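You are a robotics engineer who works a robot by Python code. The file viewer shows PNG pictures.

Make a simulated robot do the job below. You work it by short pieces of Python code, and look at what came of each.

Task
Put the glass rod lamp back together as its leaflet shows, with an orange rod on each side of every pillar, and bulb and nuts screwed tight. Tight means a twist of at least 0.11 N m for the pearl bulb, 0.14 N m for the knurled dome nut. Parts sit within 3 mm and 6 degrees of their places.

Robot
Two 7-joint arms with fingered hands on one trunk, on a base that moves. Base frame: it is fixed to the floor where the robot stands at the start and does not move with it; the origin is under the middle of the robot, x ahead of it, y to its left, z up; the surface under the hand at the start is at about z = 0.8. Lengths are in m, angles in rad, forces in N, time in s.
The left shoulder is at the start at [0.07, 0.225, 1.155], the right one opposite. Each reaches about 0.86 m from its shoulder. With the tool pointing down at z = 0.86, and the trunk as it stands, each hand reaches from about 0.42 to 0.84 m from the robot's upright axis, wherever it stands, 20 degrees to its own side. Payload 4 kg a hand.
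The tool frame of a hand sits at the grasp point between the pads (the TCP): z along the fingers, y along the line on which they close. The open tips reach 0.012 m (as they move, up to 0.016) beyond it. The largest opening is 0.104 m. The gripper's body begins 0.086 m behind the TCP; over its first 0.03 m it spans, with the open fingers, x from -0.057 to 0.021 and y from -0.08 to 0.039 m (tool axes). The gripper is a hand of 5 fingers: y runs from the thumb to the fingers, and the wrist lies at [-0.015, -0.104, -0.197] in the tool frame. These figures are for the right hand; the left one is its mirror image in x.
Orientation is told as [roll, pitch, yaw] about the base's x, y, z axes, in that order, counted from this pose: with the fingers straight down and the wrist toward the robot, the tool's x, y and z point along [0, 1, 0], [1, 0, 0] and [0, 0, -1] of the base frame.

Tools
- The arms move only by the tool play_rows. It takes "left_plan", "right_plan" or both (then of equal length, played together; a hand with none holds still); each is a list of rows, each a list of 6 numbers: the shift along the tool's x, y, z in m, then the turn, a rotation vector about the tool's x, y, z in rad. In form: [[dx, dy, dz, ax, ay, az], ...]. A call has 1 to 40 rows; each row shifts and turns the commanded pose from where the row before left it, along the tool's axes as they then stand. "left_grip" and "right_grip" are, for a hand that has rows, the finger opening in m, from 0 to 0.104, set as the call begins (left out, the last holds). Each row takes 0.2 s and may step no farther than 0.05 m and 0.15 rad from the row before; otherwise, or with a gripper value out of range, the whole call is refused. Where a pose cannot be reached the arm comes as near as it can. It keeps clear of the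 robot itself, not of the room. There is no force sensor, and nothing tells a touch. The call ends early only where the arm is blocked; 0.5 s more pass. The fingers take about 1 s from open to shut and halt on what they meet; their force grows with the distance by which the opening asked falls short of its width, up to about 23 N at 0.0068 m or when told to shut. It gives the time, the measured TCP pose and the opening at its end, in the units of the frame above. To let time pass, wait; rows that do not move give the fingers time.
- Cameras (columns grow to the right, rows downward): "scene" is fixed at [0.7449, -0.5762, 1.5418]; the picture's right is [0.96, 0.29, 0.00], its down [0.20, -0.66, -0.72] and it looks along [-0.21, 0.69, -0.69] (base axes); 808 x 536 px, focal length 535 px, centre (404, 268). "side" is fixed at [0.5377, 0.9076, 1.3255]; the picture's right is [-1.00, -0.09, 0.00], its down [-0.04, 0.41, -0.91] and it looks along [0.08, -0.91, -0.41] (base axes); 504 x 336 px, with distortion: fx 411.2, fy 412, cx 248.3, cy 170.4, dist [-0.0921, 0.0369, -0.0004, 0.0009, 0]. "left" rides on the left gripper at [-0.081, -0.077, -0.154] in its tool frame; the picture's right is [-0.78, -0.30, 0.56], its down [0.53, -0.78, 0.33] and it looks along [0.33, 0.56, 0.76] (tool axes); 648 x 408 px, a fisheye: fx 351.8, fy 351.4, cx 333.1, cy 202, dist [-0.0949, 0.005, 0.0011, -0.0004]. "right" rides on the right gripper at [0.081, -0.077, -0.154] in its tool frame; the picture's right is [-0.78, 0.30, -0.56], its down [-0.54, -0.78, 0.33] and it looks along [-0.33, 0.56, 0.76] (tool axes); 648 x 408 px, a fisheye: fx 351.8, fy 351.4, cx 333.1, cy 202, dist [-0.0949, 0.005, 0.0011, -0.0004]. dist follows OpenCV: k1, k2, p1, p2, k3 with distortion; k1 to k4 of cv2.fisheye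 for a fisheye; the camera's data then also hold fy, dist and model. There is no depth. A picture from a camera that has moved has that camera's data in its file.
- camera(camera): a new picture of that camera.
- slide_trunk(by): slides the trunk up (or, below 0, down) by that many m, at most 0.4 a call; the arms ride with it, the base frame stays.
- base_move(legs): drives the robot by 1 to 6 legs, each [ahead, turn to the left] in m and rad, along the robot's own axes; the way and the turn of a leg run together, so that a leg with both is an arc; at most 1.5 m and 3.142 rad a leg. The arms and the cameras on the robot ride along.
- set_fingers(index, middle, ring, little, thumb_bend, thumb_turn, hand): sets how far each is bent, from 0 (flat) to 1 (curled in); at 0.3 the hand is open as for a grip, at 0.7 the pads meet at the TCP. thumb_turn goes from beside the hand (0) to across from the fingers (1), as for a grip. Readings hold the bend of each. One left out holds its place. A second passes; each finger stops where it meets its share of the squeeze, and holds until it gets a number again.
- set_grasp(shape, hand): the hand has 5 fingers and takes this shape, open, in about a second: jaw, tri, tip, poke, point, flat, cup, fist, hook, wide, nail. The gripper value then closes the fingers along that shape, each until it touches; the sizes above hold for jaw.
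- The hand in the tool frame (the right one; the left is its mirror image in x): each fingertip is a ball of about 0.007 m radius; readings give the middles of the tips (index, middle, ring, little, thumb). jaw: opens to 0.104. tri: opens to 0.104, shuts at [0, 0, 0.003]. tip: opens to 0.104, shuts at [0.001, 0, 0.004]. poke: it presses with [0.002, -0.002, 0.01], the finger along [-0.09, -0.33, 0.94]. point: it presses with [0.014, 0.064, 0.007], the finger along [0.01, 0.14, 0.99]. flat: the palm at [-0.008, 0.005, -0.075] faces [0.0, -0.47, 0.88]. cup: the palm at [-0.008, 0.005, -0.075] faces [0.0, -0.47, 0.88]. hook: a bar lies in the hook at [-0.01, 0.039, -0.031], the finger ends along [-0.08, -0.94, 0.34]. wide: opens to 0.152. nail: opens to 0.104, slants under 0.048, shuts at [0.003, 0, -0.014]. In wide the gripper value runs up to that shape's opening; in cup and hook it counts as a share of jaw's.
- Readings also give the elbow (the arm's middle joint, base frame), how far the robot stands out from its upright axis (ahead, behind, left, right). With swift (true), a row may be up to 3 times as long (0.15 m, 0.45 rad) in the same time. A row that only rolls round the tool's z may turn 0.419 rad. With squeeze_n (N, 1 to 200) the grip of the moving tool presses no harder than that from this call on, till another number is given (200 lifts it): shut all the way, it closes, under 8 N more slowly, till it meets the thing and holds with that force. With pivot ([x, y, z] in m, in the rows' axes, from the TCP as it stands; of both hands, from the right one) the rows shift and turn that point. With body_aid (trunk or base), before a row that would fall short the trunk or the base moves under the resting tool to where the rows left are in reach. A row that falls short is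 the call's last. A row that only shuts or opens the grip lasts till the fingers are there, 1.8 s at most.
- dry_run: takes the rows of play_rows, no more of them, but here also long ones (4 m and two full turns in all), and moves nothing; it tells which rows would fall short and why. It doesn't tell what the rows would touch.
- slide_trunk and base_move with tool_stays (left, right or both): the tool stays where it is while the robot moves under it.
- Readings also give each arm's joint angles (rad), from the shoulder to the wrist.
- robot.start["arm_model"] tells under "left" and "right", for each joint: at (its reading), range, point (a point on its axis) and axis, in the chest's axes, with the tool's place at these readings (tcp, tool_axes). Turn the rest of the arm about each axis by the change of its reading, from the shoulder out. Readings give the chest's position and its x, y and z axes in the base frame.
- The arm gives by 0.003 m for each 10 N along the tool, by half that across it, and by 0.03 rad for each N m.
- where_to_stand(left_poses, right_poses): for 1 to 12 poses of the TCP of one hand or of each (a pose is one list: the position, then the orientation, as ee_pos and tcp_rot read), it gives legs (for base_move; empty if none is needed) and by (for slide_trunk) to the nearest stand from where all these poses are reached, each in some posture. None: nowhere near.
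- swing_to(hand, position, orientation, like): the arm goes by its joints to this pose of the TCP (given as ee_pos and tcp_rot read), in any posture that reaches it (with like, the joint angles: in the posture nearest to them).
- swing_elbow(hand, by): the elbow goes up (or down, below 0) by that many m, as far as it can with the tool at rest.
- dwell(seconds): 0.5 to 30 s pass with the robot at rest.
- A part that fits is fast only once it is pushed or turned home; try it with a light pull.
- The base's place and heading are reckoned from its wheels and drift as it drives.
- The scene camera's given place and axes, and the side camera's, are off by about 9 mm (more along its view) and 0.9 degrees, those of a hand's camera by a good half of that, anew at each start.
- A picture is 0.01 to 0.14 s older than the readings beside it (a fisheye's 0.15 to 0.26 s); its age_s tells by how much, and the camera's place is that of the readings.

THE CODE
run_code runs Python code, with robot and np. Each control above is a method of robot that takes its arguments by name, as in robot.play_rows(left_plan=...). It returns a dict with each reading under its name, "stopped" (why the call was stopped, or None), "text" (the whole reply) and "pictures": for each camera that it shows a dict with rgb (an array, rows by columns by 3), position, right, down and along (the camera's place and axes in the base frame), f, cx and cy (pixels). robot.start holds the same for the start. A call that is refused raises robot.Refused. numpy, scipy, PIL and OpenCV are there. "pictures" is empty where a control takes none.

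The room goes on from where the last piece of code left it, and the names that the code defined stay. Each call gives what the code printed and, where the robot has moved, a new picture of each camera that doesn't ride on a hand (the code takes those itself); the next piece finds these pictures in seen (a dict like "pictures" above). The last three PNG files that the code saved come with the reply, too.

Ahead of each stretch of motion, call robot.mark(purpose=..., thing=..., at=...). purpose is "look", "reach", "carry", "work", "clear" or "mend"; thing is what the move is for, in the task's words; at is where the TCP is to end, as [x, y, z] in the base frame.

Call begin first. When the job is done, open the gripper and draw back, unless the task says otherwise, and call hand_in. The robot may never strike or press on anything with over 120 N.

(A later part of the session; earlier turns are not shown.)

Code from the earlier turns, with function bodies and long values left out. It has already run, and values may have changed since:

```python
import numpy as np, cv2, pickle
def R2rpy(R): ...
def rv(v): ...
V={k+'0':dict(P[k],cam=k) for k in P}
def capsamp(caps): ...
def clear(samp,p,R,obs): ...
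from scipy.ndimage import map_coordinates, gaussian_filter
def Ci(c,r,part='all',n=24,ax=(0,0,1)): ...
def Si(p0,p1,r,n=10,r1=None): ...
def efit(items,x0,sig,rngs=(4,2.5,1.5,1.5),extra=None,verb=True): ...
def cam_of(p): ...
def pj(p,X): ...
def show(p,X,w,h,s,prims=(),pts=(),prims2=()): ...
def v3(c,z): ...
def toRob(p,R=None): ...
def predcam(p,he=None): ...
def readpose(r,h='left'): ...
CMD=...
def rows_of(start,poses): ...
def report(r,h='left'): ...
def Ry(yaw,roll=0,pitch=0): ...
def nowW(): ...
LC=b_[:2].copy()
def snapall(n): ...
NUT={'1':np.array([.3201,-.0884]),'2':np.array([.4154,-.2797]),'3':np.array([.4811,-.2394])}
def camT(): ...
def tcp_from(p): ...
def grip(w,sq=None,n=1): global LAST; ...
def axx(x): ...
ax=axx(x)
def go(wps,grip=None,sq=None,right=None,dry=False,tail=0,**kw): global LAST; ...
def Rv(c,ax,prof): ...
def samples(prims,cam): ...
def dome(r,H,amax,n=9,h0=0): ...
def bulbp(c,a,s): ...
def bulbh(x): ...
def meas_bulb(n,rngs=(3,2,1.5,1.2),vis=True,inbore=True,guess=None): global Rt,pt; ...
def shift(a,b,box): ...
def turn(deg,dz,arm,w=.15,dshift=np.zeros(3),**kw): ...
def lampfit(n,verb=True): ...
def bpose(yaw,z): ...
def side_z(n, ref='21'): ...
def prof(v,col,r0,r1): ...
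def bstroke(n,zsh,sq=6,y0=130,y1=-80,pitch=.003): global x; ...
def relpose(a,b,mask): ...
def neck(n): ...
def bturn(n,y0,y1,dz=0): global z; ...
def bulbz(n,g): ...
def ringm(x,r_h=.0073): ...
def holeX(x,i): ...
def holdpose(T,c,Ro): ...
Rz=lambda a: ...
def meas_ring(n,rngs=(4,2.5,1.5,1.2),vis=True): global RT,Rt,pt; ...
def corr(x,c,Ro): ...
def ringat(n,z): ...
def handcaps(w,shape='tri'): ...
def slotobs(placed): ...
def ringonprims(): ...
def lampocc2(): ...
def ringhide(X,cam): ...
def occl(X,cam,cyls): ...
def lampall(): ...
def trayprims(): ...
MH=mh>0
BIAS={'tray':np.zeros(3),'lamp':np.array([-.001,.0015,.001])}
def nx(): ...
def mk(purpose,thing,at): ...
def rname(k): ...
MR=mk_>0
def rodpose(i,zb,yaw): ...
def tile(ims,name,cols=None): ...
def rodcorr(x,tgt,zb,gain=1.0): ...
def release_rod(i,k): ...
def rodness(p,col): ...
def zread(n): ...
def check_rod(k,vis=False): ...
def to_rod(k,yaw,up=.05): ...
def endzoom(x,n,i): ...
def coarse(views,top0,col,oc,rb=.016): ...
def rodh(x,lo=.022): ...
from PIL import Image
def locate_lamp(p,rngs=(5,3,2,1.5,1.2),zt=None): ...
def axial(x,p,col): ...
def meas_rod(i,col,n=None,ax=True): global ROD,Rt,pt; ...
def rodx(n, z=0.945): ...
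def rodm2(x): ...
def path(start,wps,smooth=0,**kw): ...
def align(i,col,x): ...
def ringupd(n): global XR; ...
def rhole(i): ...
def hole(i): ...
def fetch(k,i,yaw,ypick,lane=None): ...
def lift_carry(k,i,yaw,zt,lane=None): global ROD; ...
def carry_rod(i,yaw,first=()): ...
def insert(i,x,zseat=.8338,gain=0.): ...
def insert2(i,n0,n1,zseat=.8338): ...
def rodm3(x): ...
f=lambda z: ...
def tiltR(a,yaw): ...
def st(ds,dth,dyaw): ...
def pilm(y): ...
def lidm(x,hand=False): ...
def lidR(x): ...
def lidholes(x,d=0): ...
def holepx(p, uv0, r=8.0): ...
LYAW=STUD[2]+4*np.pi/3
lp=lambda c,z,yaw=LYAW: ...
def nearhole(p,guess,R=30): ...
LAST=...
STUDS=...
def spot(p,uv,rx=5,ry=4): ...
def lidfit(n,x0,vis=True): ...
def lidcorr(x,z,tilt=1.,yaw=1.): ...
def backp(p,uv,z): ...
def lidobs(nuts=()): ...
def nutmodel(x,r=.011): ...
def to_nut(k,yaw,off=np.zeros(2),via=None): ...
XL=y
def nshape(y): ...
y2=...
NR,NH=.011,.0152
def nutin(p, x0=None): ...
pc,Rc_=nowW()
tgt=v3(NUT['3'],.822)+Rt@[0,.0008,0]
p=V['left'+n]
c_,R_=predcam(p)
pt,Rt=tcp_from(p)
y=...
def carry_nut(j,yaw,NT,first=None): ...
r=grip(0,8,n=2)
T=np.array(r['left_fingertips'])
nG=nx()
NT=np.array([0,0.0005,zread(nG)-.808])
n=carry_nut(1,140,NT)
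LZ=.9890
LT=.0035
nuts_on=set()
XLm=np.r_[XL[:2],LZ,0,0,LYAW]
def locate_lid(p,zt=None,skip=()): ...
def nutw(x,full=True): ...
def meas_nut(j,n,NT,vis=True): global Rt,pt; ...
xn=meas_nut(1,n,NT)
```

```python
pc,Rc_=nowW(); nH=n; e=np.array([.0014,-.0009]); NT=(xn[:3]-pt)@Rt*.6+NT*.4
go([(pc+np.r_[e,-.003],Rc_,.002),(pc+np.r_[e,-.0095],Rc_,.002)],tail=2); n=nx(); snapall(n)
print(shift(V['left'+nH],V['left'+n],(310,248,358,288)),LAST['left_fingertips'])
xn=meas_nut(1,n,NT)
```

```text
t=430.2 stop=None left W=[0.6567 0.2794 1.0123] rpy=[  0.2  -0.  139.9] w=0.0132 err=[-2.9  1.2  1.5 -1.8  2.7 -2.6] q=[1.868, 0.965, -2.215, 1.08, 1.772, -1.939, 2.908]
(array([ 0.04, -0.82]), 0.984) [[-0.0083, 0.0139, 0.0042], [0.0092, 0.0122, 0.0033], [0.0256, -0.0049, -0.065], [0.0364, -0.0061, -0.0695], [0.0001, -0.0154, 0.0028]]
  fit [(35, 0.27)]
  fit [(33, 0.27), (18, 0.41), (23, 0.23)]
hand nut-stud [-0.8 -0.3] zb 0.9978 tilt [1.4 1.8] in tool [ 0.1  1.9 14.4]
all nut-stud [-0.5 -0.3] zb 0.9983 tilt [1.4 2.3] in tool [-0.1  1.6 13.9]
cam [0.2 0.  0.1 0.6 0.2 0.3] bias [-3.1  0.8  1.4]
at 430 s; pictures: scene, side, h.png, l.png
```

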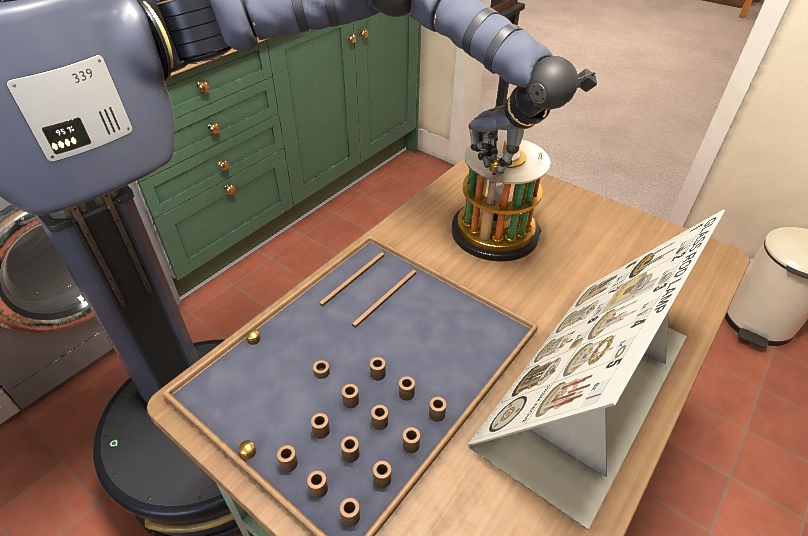

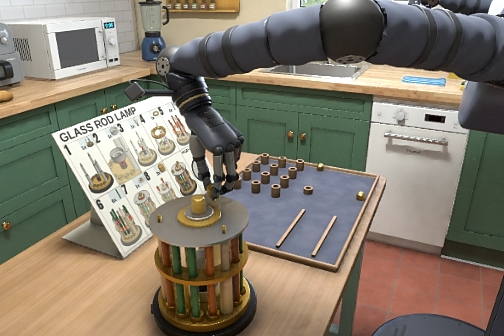

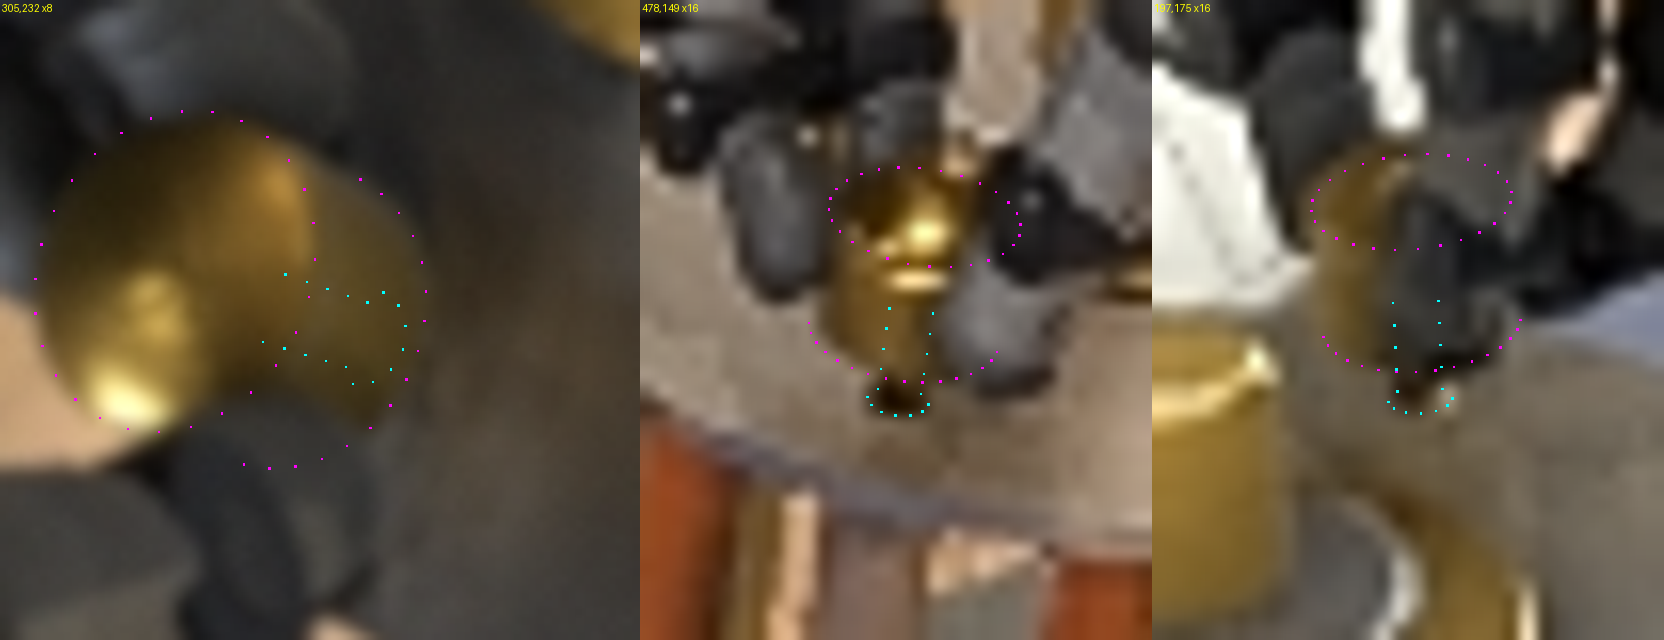

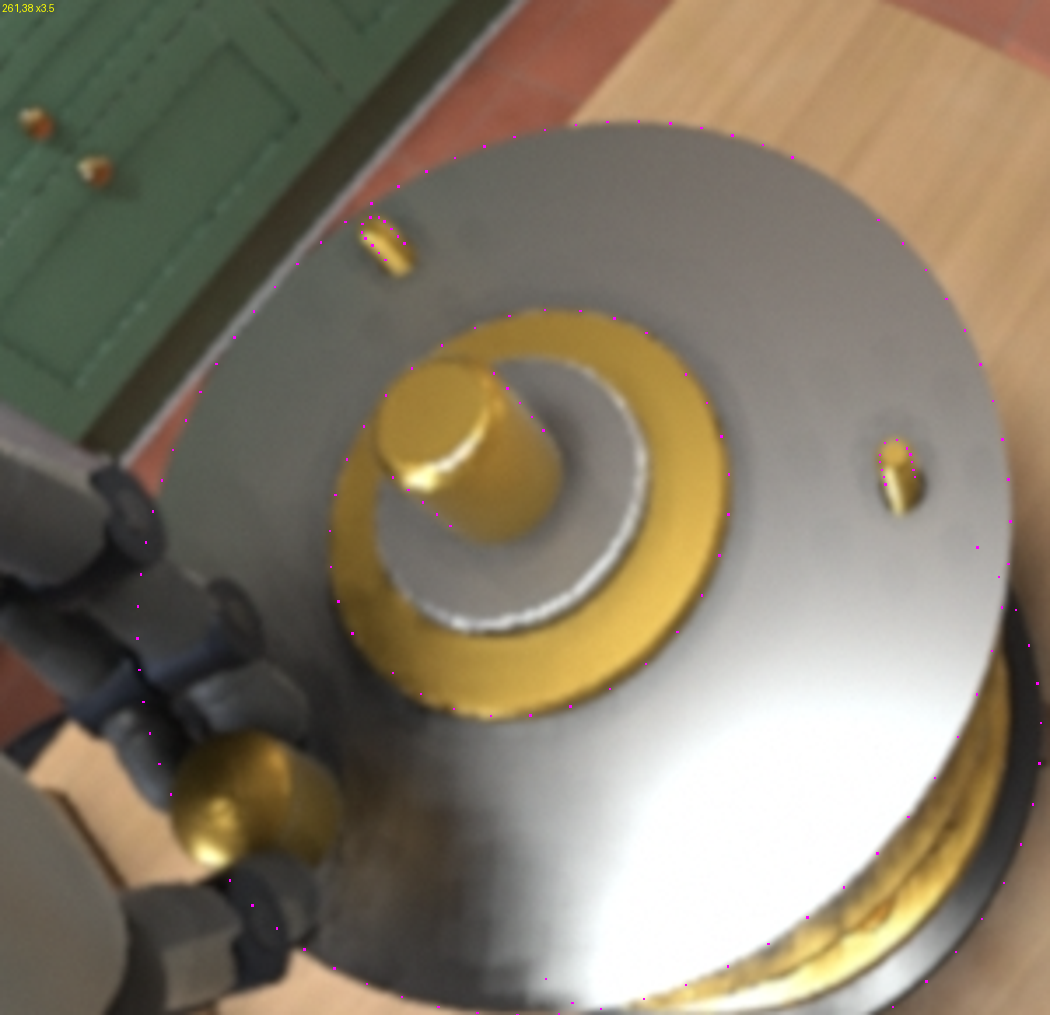

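```python
pc,Rc_=nowW(); nH=n; mk('work','knurled dome nut',v3(STUDS[1],1.004))
go([(pc+[.0003,.0001,-.0035],Rc_,.0015)],tail=2); n=nx(); snapall(n)
print(shift(V['left'+nH],V['left'+n],(310,248,358,288)),LAST['left_fingertips'],'scene nut',shift(V['scene'+nH],V['scene'+n],(489,161,498,173)),'scene hand',shift(V['scene'+nH],V['scene'+n],(470,115,525,150)))
xn=meas_nut(1,n,NT)
```

```text
t=431.5 stop=None left W=[0.6558 0.2793 1.009 ] rpy=[  0.2  -0.1 139.9] w=0.0132 err=[-4.1  1.   1.6 -1.2  3.4 -2.6] q=[1.857, 0.962, -2.215, 1.073, 1.772, -1.932, 2.904]
(array([-0.53, -0.06]), 0.993) [[-0.0083, 0.0139, 0.0042], [0.009, 0.0127, 0.0038], [0.0256, -0.0049, -0.065], [0.0364, -0.0061, -0.0695], [0.0001, -0.0139, 0.003]] scene nut (array([-0.36,  1.2 ]), 0.929) scene hand (array([-0.25,  1.66]), 0.99)
  fit [(37, 0.23)]
  fit [(37, 0.18), (20, 0.29), (23, 0.48)]
hand nut-stud [-0.4 -0.5] zb 0.9952 tilt [0.9 2.9] in tool [ 0.2  1.6 14.1]
all nut-stud [-0.1 -0.6] zb 0.9956 tilt [0.7 3.6] in tool [ 0.1  1.3 13.7]
cam [ 0.6  1.1 -0.2  0.2 -0.3  0. ] bias [-3.1  0.7  2. ]
at 432 s; pictures: scene, side, h.png, l.png
```

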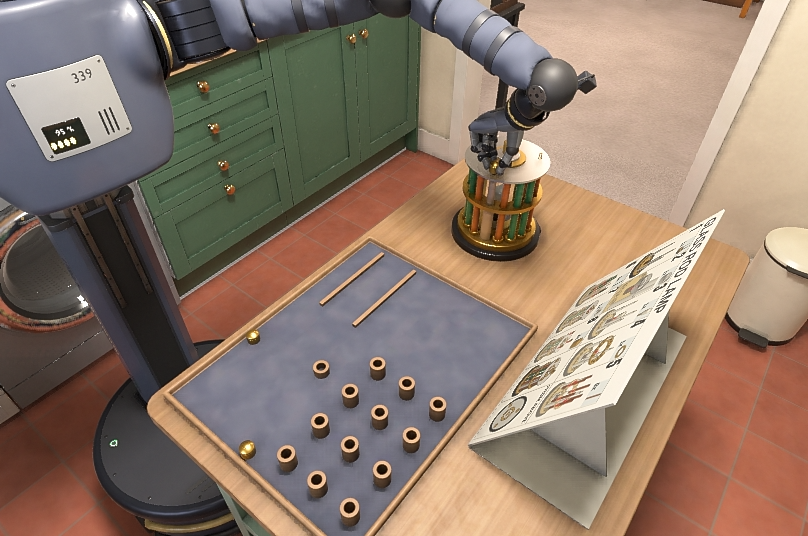

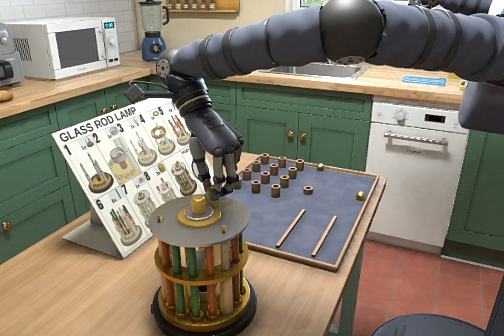

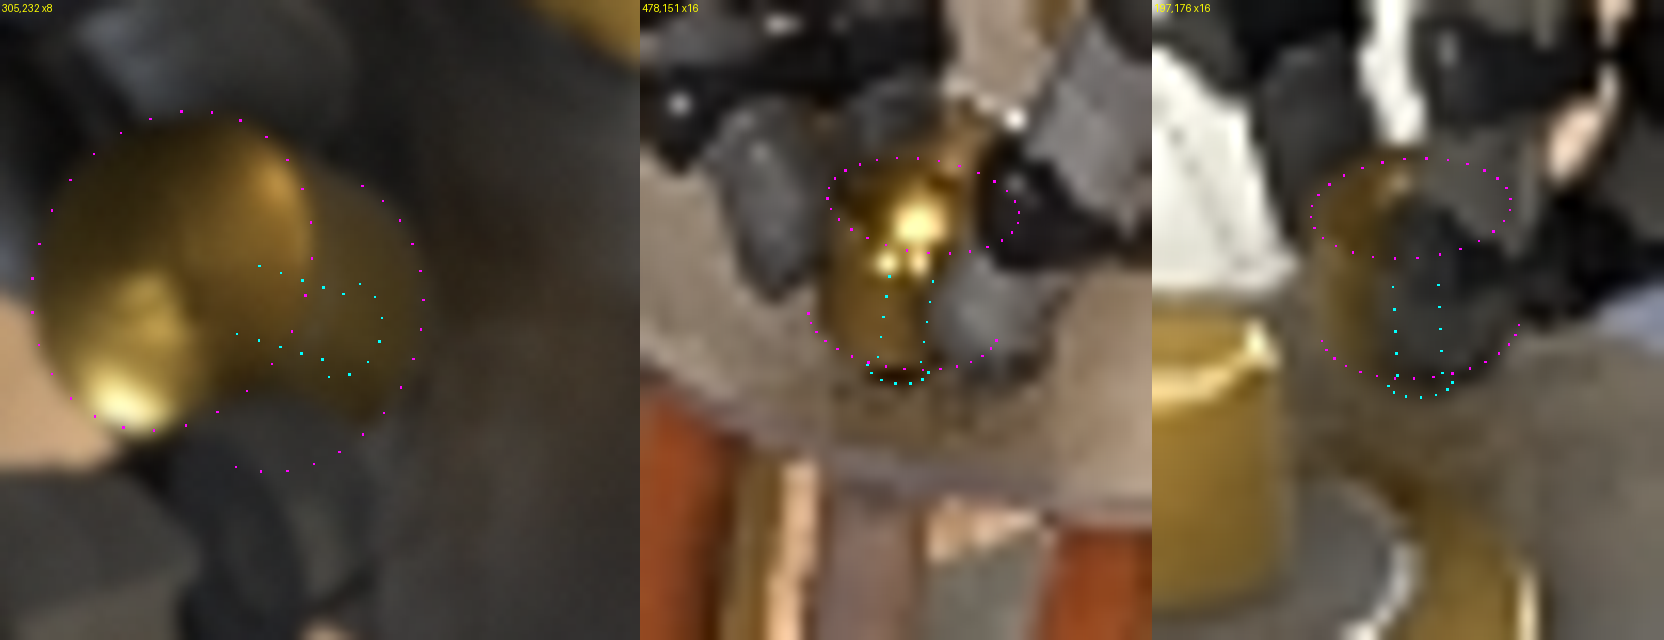

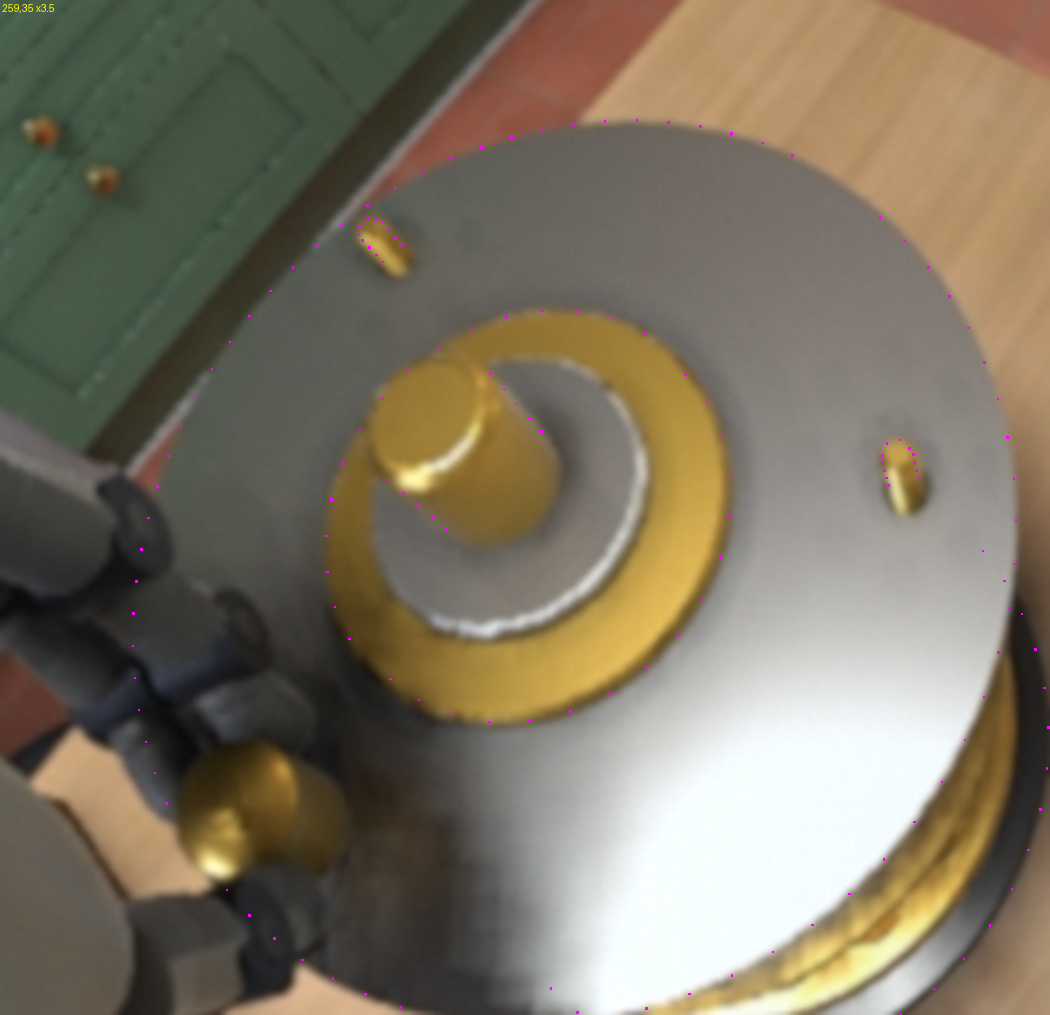

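```python
def nutz(j,n,z0,vis=True):
    global pt,Rt
    p=V['left'+n]; p['mask']=MR; dx=locate_lid(p,zread(n)+.0005,skip=(j,)); pt,Rt=tcp_from(p); q=dict(p,mask=None); s_=STUDS[j][:2]
    md=lambda x:nutw(np.r_[s_+x[:2],x[2],0,0])
    x,sd=efit([(q,lambda x:(*cam_of(q),md(x)),None)],np.r_[0,0,z0],[.0001,.0001,.002],(4,3,2,1.5,1.2),verb=False)
    T=np.array(LAST['left_fingertips'])[[0,1,4]]; c=(v3(s_,x[2]+.01)-pt)@Rt; ang=np.degrees(np.arctan2(T[:,0]-c[0],T[:,1]-c[1]))%360
    print('nut z',round(x[2],4),'off',np.round(1000*x[:2],1),'axis in tool',np.round(1000*c,1),'bias',np.round(1000*(pt-nowW()[0]),1),'tips',np.round(1000*T,1).tolist(),'ang',np.round((ang+90)%360-90))
    if vis:
        pr=md(x); tile([show(q,(340,268),110,100,6,pr),show(V['scene'+n],v3(s_,x[2]+.008),36,40,15,pr),show(V['side'+n],v3(s_,x[2]+.008),36,40,15,pr)],'h.png')
    return x[2]
def stroke(j,y1,dz,off=(0,.0012),w=.15,bias1=None,**kw):
    # turn about the stud to yaw y1; off = stud axis in the tool frame
    pc,Rc_=nowW(); y0=np.degrees(R2rpy(Rc_)[2]); m=max(2,int(np.ceil(abs(y1-y0)/10))); wp=[]; o=np.r_[off,0]
    b0=v3(STUDS[j],pc[2])-Rc_@o-pc; b0[2]=0; b1=b0 if bias1 is None else np.r_[bias1[:2],0]
    for k in range(1,m+1):
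        t=k/m; R=Ry(y0+(y1-y0)*t); q=v3(STUDS[j],pc[2]+dz*t)-R@o-(b0+(b1-b0)*t); q[2]=pc[2]+dz*t; wp.append((q,R))
    return go(wp,w=w*.93,**kw)
z0=nutz(1,n,.9954,False)
stroke(1,20,-.0016,bias1=[-.0027,.0008],tail=2); n=nx(); snapall(n); z1=nutz(1,n,z0-.0008)
```

```text
nut z 0.9957 off [-0. -0.] axis in tool [-0.5  1.6  3.6] bias [-3.1  0.7  2. ] tips [[-8.3, 13.9, 4.2], [9.0, 12.7, 3.8], [0.1, -13.9, 3.0]] ang [-33.  41. 178.]
t=435.6 stop=None left W=[0.6542 0.2815 1.0072] rpy=[ 0.  -0.3 19.8] w=0.0132 err=[-3.2  2.3  1.4  2.8 -5.3 -4.2] q=[2.053, 1.59, -2.136, 1.913, 0.915, -1.248, 1.257]
nut z 0.9932 off [-0.1  0. ] axis in tool [0.1 1.7 3.7] bias [-3.2  0.5  1.2] tips [[-7.7, 14.5, 4.2], [9.0, 12.7, 3.8], [0.3, -14.6, 2.9]] ang [-31.  39. 179.]
at 436 s; pictures: scene, side, h.png
```

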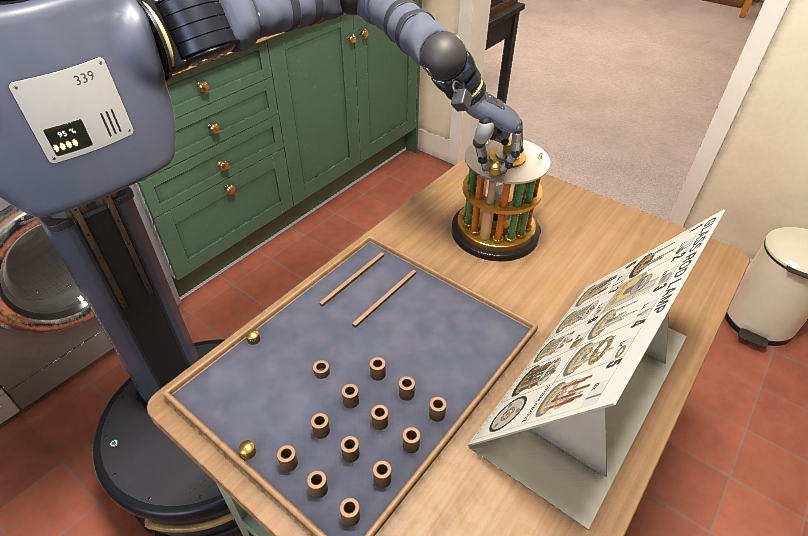

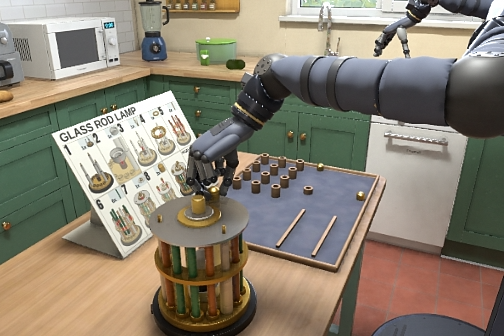

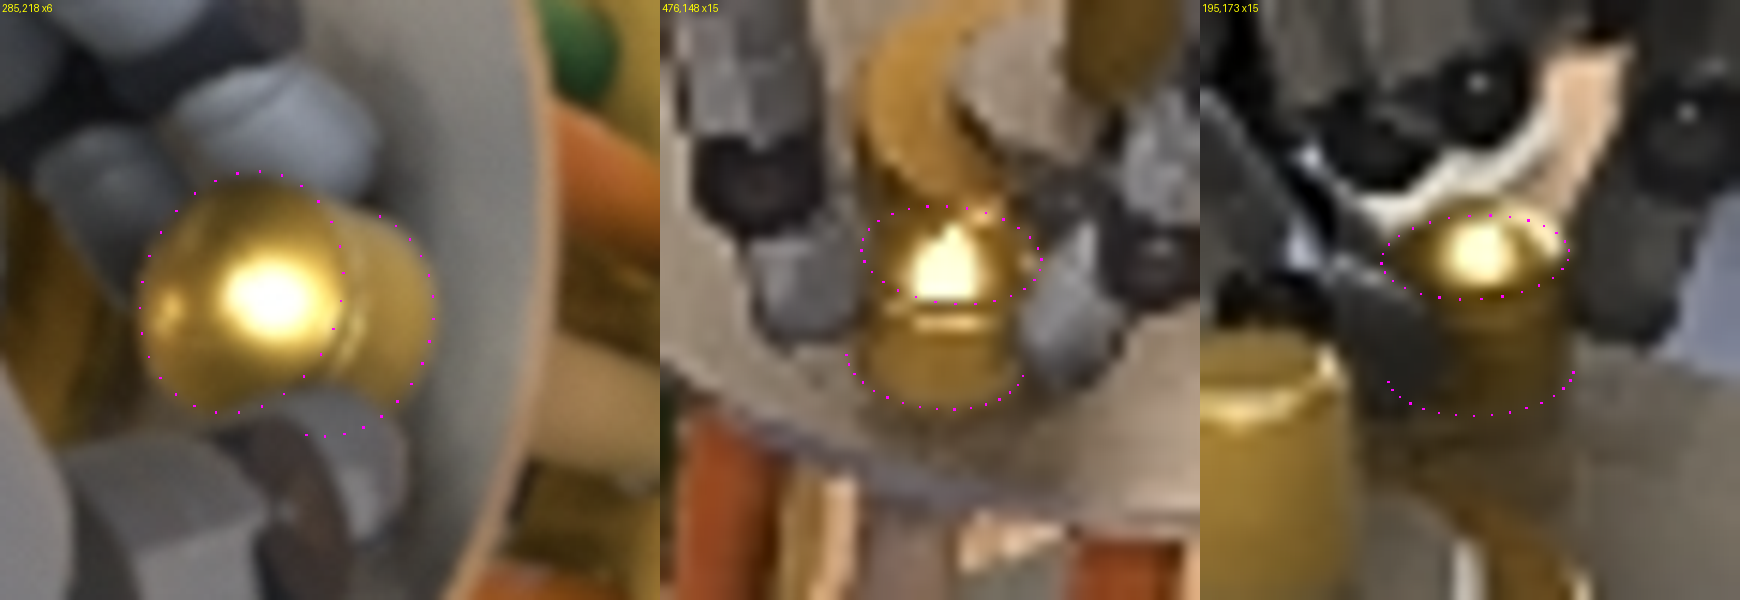

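```python
stroke(1,-100,-.0016,off=(0,.0014),bias1=[-.0027,.0008],tail=2); n=nx(); snapall(n); z2=nutz(1,n,z1-.0012)
```

```text
t=439.5 stop=None left W=[0.657  0.2815 1.0073] rpy=[  0.2  -0.4 -99.9] w=0.0125 err=[-1.8  0.5  3.1 -7.8 -2.7  1.2] q=[1.854, 1.333, -2.068, 1.073, 2.396, -1.44, -1.677]
nut z 0.9929 off [-0.1 -0.1] axis in tool [0.7 0.5 3.5] bias [-3.6  0.1  2.3] tips [[-7.7, 14.5, 4.2], [9.0, 12.7, 3.8], [0.3, -14.6, 2.9]] ang [-31.  34. 182.]
at 440 s; pictures: scene, side, h.png
```

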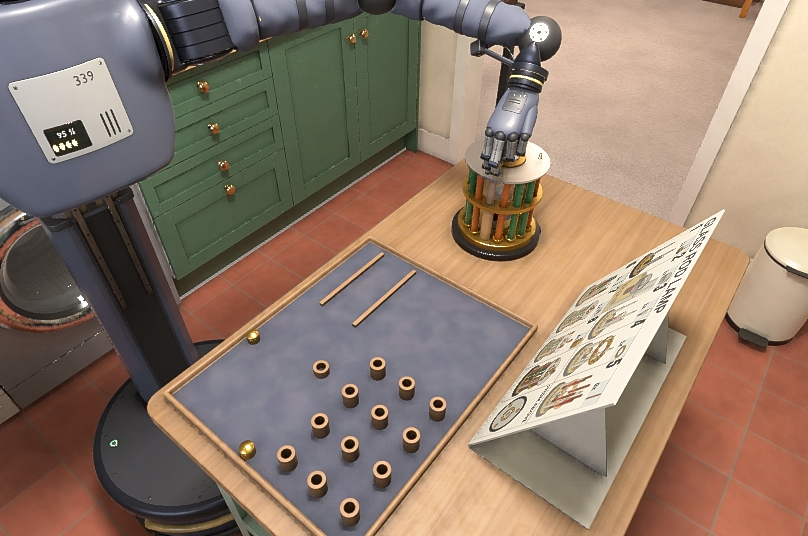

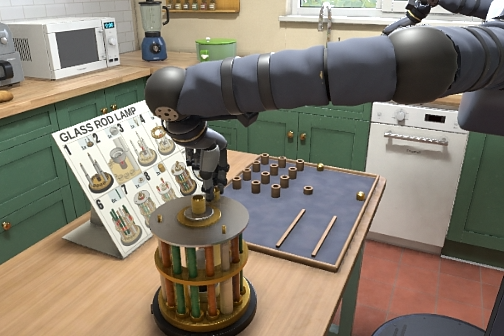

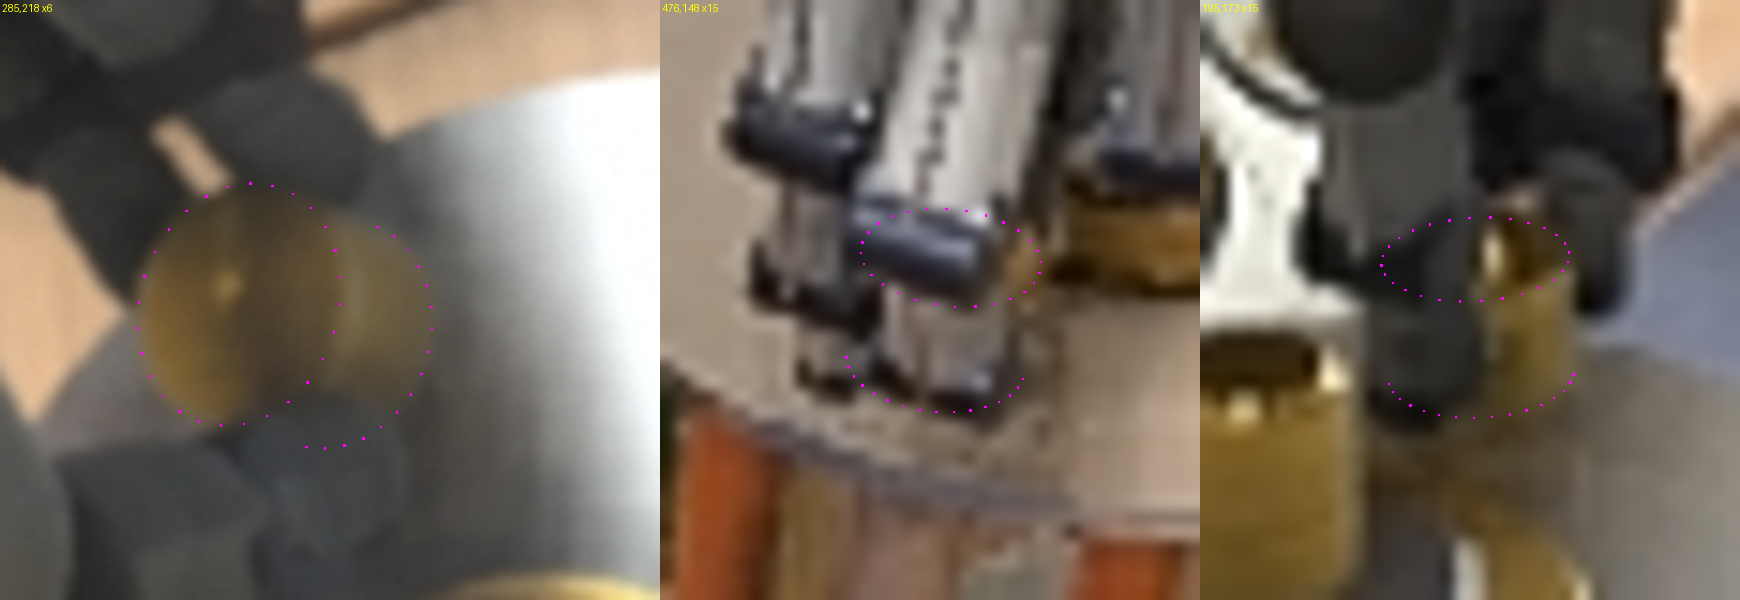

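```python
def play(rows,gripw=None,sq=None):
    global LAST
    t=robot.dry_run(left_plan=rows)['text']
    if not t.startswith('every row is in reach'): raise RuntimeError(t)
    a=dict(left_plan=rows)
    if gripw is not None: a['left_grip']=gripw
    if sq is not None: a['squeeze_n']=sq
    r=robot.play_rows(**a); p_,R_=CMD['left']
    for w_ in rows: p_=p_+R_@np.array(w_[:3]); R_=R_@rv(w_[3:])
    CMD['left']=(p_,R_); LAST=r; report(r)
    if r['stopped'] or 'out of reach' in r['text'] or 'block' in r['text']:
        CMD['left']=readpose(r); raise RuntimeError(r['text'])
    return r
def windback(j,y1,zt,bias=(-.0033,.0006),rate=.21,z2=None):
    pc,Rc_=nowW(); y0=np.degrees(R2rpy(Rc_)[2]); q=v3(STUDS[j][:2]-np.array(bias),zt)
    P_=[toRob(pc,Rc_),toRob(q,Ry(y0))]; rows=[list(map(float,r_)) for r_ in rows_of(CMD['left'],P_)]
    tot=np.radians(y1-y0); m=int(np.ceil(abs(tot)/rate))+1; wt=np.ones(m); wt[0]=wt[-1]=.5
    rows+=[[0.,0.,0.,0.,0.,float(-tot*w_/wt.sum())] for w_ in wt]
    rows+=[[0.,0.,float(zt-(z2 or zt)),0.,0.,0.],[0.]*6]
    return play(rows,.029)
SO=capsamp(handcaps(.029)); print([(z,min(clear(SO,v3(STUDS[1],z),Ry(yw),lidobs()) for yw in range(-100,145,5))) for z in (1.004,1.006,1.008)])
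windback(1,140,1.0065,z2=1.0048); n=nx(); snapall(n); z3=nutz(1,n,z2); N1=[n]
```

```text
[(1.004, (0.0012, 'i3', 'brass')), (1.006, (0.0029, 'i3', 'brass')), (1.008, (0.0047, 'i3', 'brass'))]
t=445.5 stop=None left W=[0.6567 0.281  1.0069] rpy=[ -0.5   0.1 140. ] w=0.0266 err=[-2.4  1.2  2.1  5.3 -6.  -0.6] q=[1.758, 1.0, -2.019, 1.082, 1.662, -1.995, 2.925]
nut z 0.9934 off [ 0.  -0.1] axis in tool [0.8 0.6 2.8] bias [-2.3  0.8  1.4] tips [[-7.7, 21.7, 4.2], [8.8, 21.5, 3.8], [0.0, -22.1, 3.1]] ang [-22.  21. 182.]
at 446 s; pictures: scene, side, h.png
```

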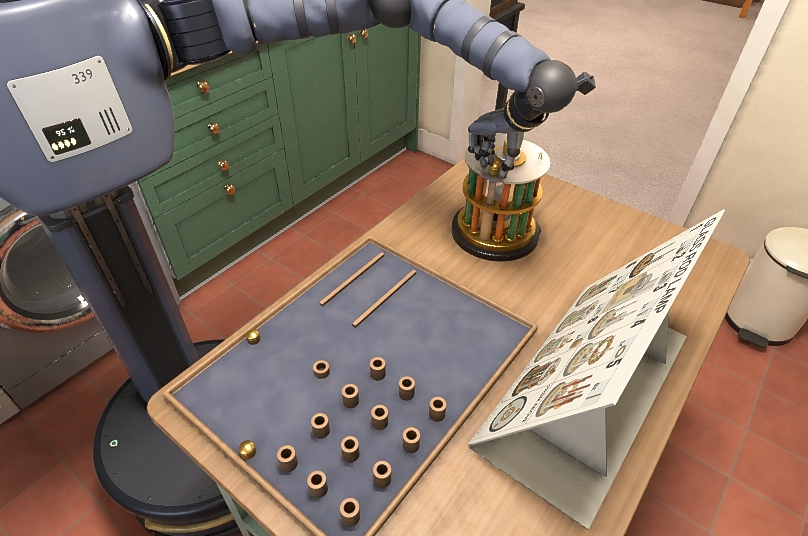

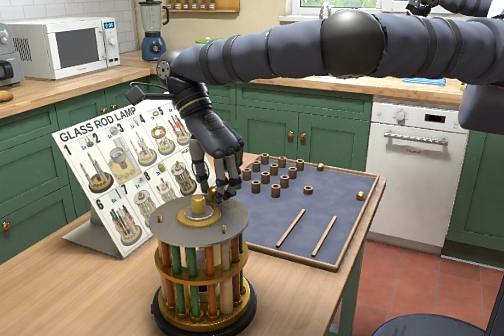

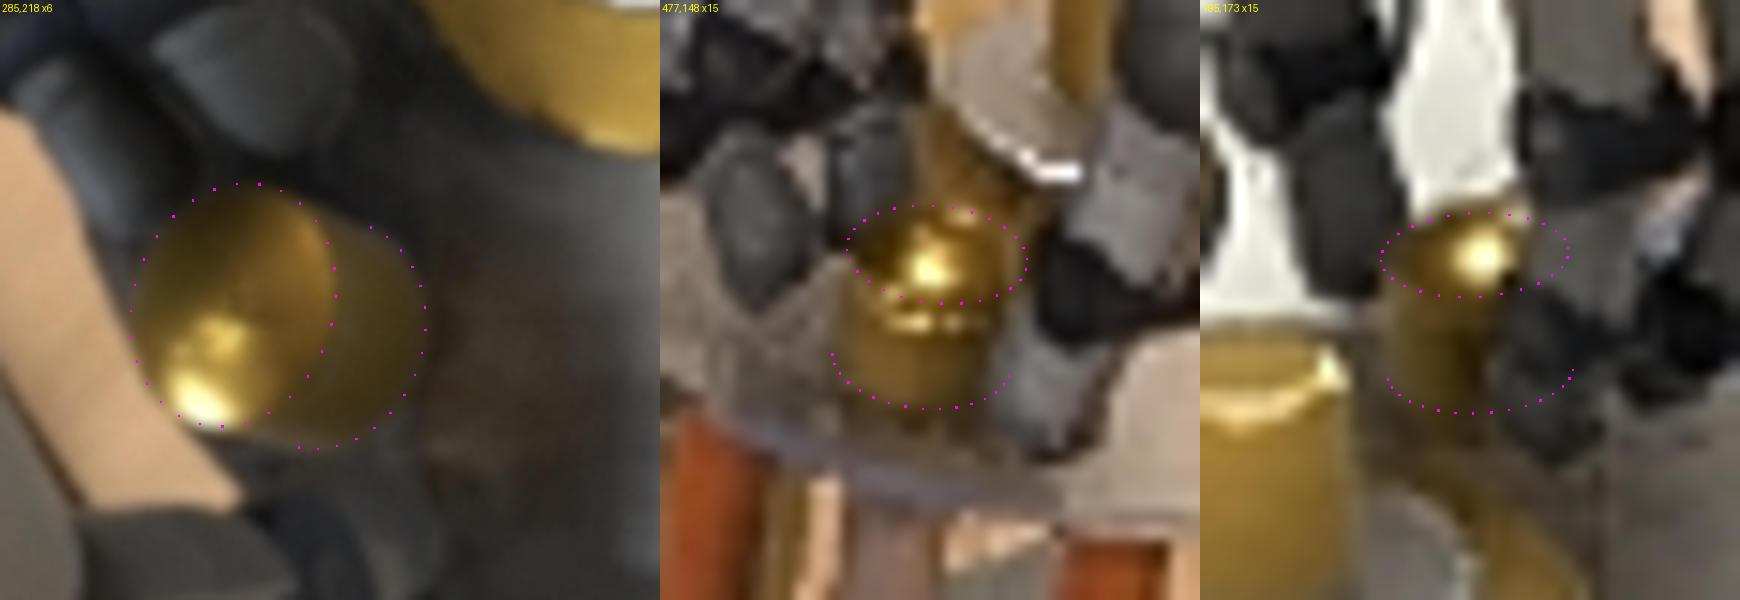

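```python
grip(0,10)
def stroke(j,y1,dz,press=0.,off=(0,.0012),w=.15,bias1=(-.003,.0007),**kw):
    pc,Rc_=nowW(); y0=np.degrees(R2rpy(Rc_)[2]); m=max(2,int(np.ceil(abs(y1-y0)/10))); wp=[]; o=np.r_[off,0]
    b0=v3(STUDS[j],pc[2])-Rc_@o-pc; b0[2]=0; b1=b0 if bias1 is None else np.r_[bias1[:2],0]
    for k in range(1,m+1):
        t=k/m; R=Ry(y0+(y1-y0)*t); q=v3(STUDS[j],pc[2])-R@o-(b0+(b1-b0)*min(1,k/4)); q[2]=pc[2]+dz*t-press*min(1,k/2); wp.append((q,R))
    return go(wp,w=w*.93,**kw)
stroke(1,20,-.0006,press=.001,tail=2); n=nx(); snapall(n); z4=nutz(1,n,z3-.0005); N1.append(n)
print(shift(V['scene'+N1[0]],V['scene'+n],(490,162,499,177)))
```

```text
t=446.6 stop=None left W=[0.6563 0.2798 1.0057] rpy=[ -0.3   0.1 139.7] w=0.0123 err=[-2.8  0.   0.9  3.7 -4.7 -4.6] q=[1.758, 1.0, -2.019, 1.084, 1.66, -1.993, 2.923]
  tips [[-0.0085, 0.0124, 0.0049], [0.0082, 0.0141, 0.0038], [0.0252, -0.0077, -0.0566], [0.0361, -0.0088, -0.0642], [-0.0006, -0.0153, 0.003]] [0.65, 0.65, 0.96, 0.97, 0.65, 1.0]
t=450.6 stop=None left W=[0.6568 0.2791 1.0056] rpy=[ 0.1 -0.4 20.2] w=0.0114 err=[-0.9 -0.2  2.4  4.1 -5.9  3.8] q=[1.993, 1.583, -2.086, 1.909, 0.911, -1.246, 1.274]
nut z 0.9924 off [-0.  0.] axis in tool [2.2 1.3 2.9] bias [-2.3 -1.4  2.1] tips [[-8.5, 12.4, 4.9], [8.9, 14.3, 5.0], [-0.6, -15.3, 3.0]] ang [-44.  27. 190.]
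(array([0.23, 0.07]), 0.915)
at 451 s; pictures: scene, side, h.png
```

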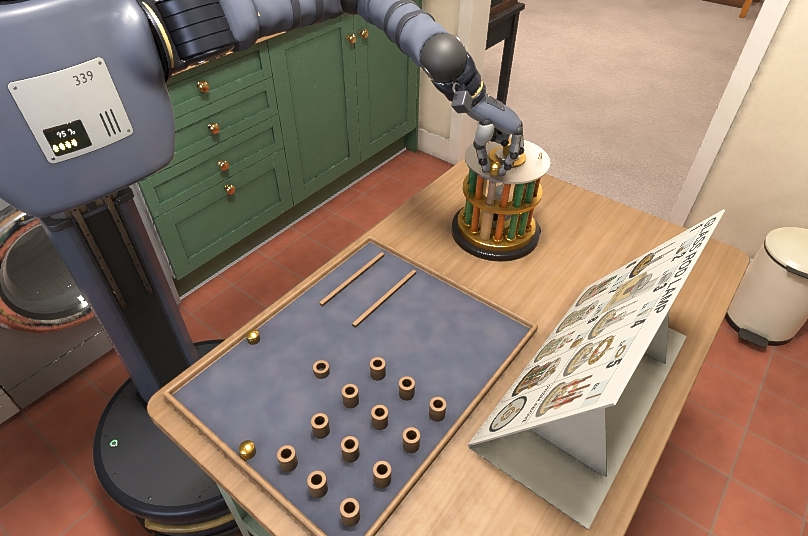

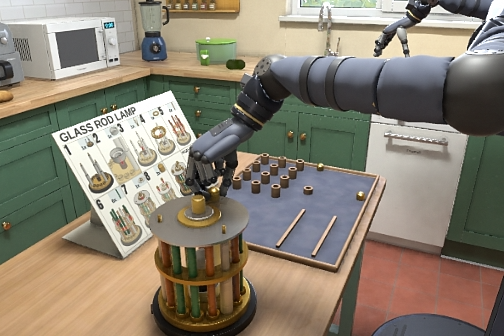

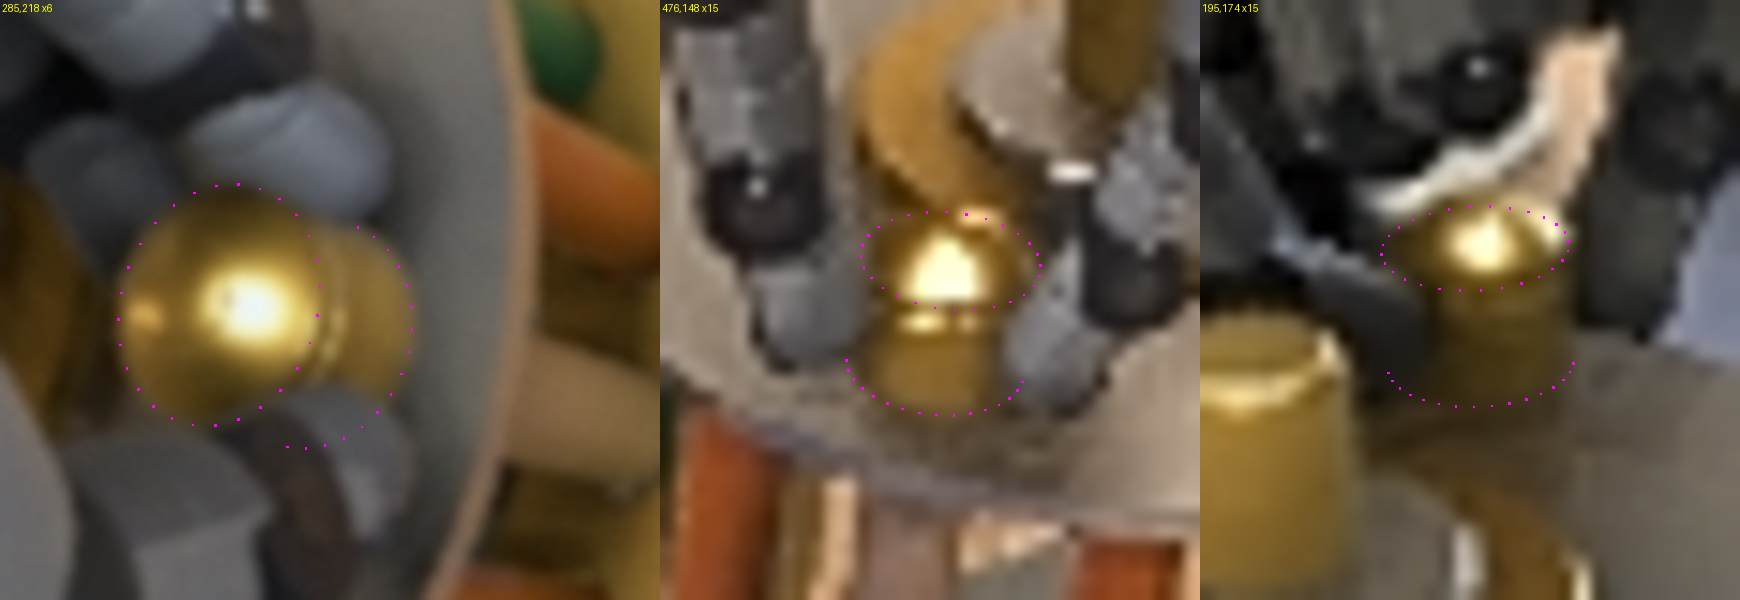

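```python
nprev20=str(int(N1[0])-2)
print(shift(V['scene'+nprev20],V['scene'+n],(491,163,499,177)),shift(V['side'+nprev20],V['side'+n],(210,185,219,196)))
def prof(v,n,j,u0):
    p=V[v+n]; c,_=cam_of(p); d=c[:2]-STUDS[j][:2]; d/=np.linalg.norm(d); w=np.array([-d[1],d[0]]); zs=np.arange(.980,1.025,.00025); g=cv2.cvtColor(p['rgb'],cv2.COLOR_RGB2LAB).astype(np.float32); out=0
    for a in np.radians(u0):
        X=np.c_[np.tile(STUDS[j][:2]+NR*(np.cos(a)*d+np.sin(a)*w),(len(zs),1)),zs]; uv=pj(p,X)-.5
        out=out+np.array([map_coordinates(g[...,k],[uv[:,1],uv[:,0]],order=1) for k in range(3)])
    return zs,out/len(u0)
import matplotlib; matplotlib.use('Agg'); import matplotlib.pyplot as plt
fig,ax=plt.subplots(2,2,figsize=(14,8))
for k in (nprev20,N1[0],n):
    for i_,v in enumerate(('scene','side')):
        zs,o=prof(v,k,1,[-20,-10,0,10,20]); ax[i_,0].plot(zs,o[0],label=k); ax[i_,1].plot(zs,o[2])
ax[0,0].legend(); [a.grid() for a in ax.ravel()]; plt.savefig('pl.png',dpi=80); plt.close()
stroke(1,-102,-.0004,tail=1); windback(1,142,1.0060,z2=1.0038); n=nx(); snapall(n); z5=nutz(1,n,z4-.0003); N1.append(n)
```

```text
(array([-0.11,  0.39]), 0.987) (array([0.35, 0.37]), 0.994)
Traceback (most recent call last):
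  File "code175", line 9, in <module>
    import matplotlib; matplotlib.use('Agg'); import matplotlib.pyplot as plt
    ^^^^^^^^^^^^^^^^^
ModuleNotFoundError: No module named 'matplotlib'
at 451 s; pictures: none, as the robot has not moved
```

```python
stroke(1,-102,-.0004,tail=1); windback(1,142,1.0060,z2=1.0038); n=nx(); snapall(n); z5=nutz(1,n,z4-.0003); N1.append(n)
```

```text
t=454.4 stop=None left W=[0.6555 0.2802 1.0051] rpy=[   0.2   -0.5 -102.2] w=0.0114 err=[-3.6 -0.7  2.3 -8.6 -1.2 -2.9] q=[1.773, 1.321, -1.988, 1.047, 2.382, -1.47, -1.714]
t=460.7 stop=None left W=[0.6564 0.2815 1.0058] rpy=[ -0.2   0.  142.2] w=0.0278 err=[-2.7  1.7  2.   3.  -2.5  3.5] q=[1.737, 1.005, -1.974, 1.065, 1.656, -2.021, 2.946]
nut z 0.9933 off [-0.  -0.1] axis in tool [ 0.2 -0.2  2.9] bias [-3.4  0.9  2.4] tips [[-7.5, 21.3, 3.7], [9.5, 20.6, 3.9], [0.9, -21.8, 2.6]] ang [-20.  24. 178.]
at 461 s; pictures: scene, side, h.png
```

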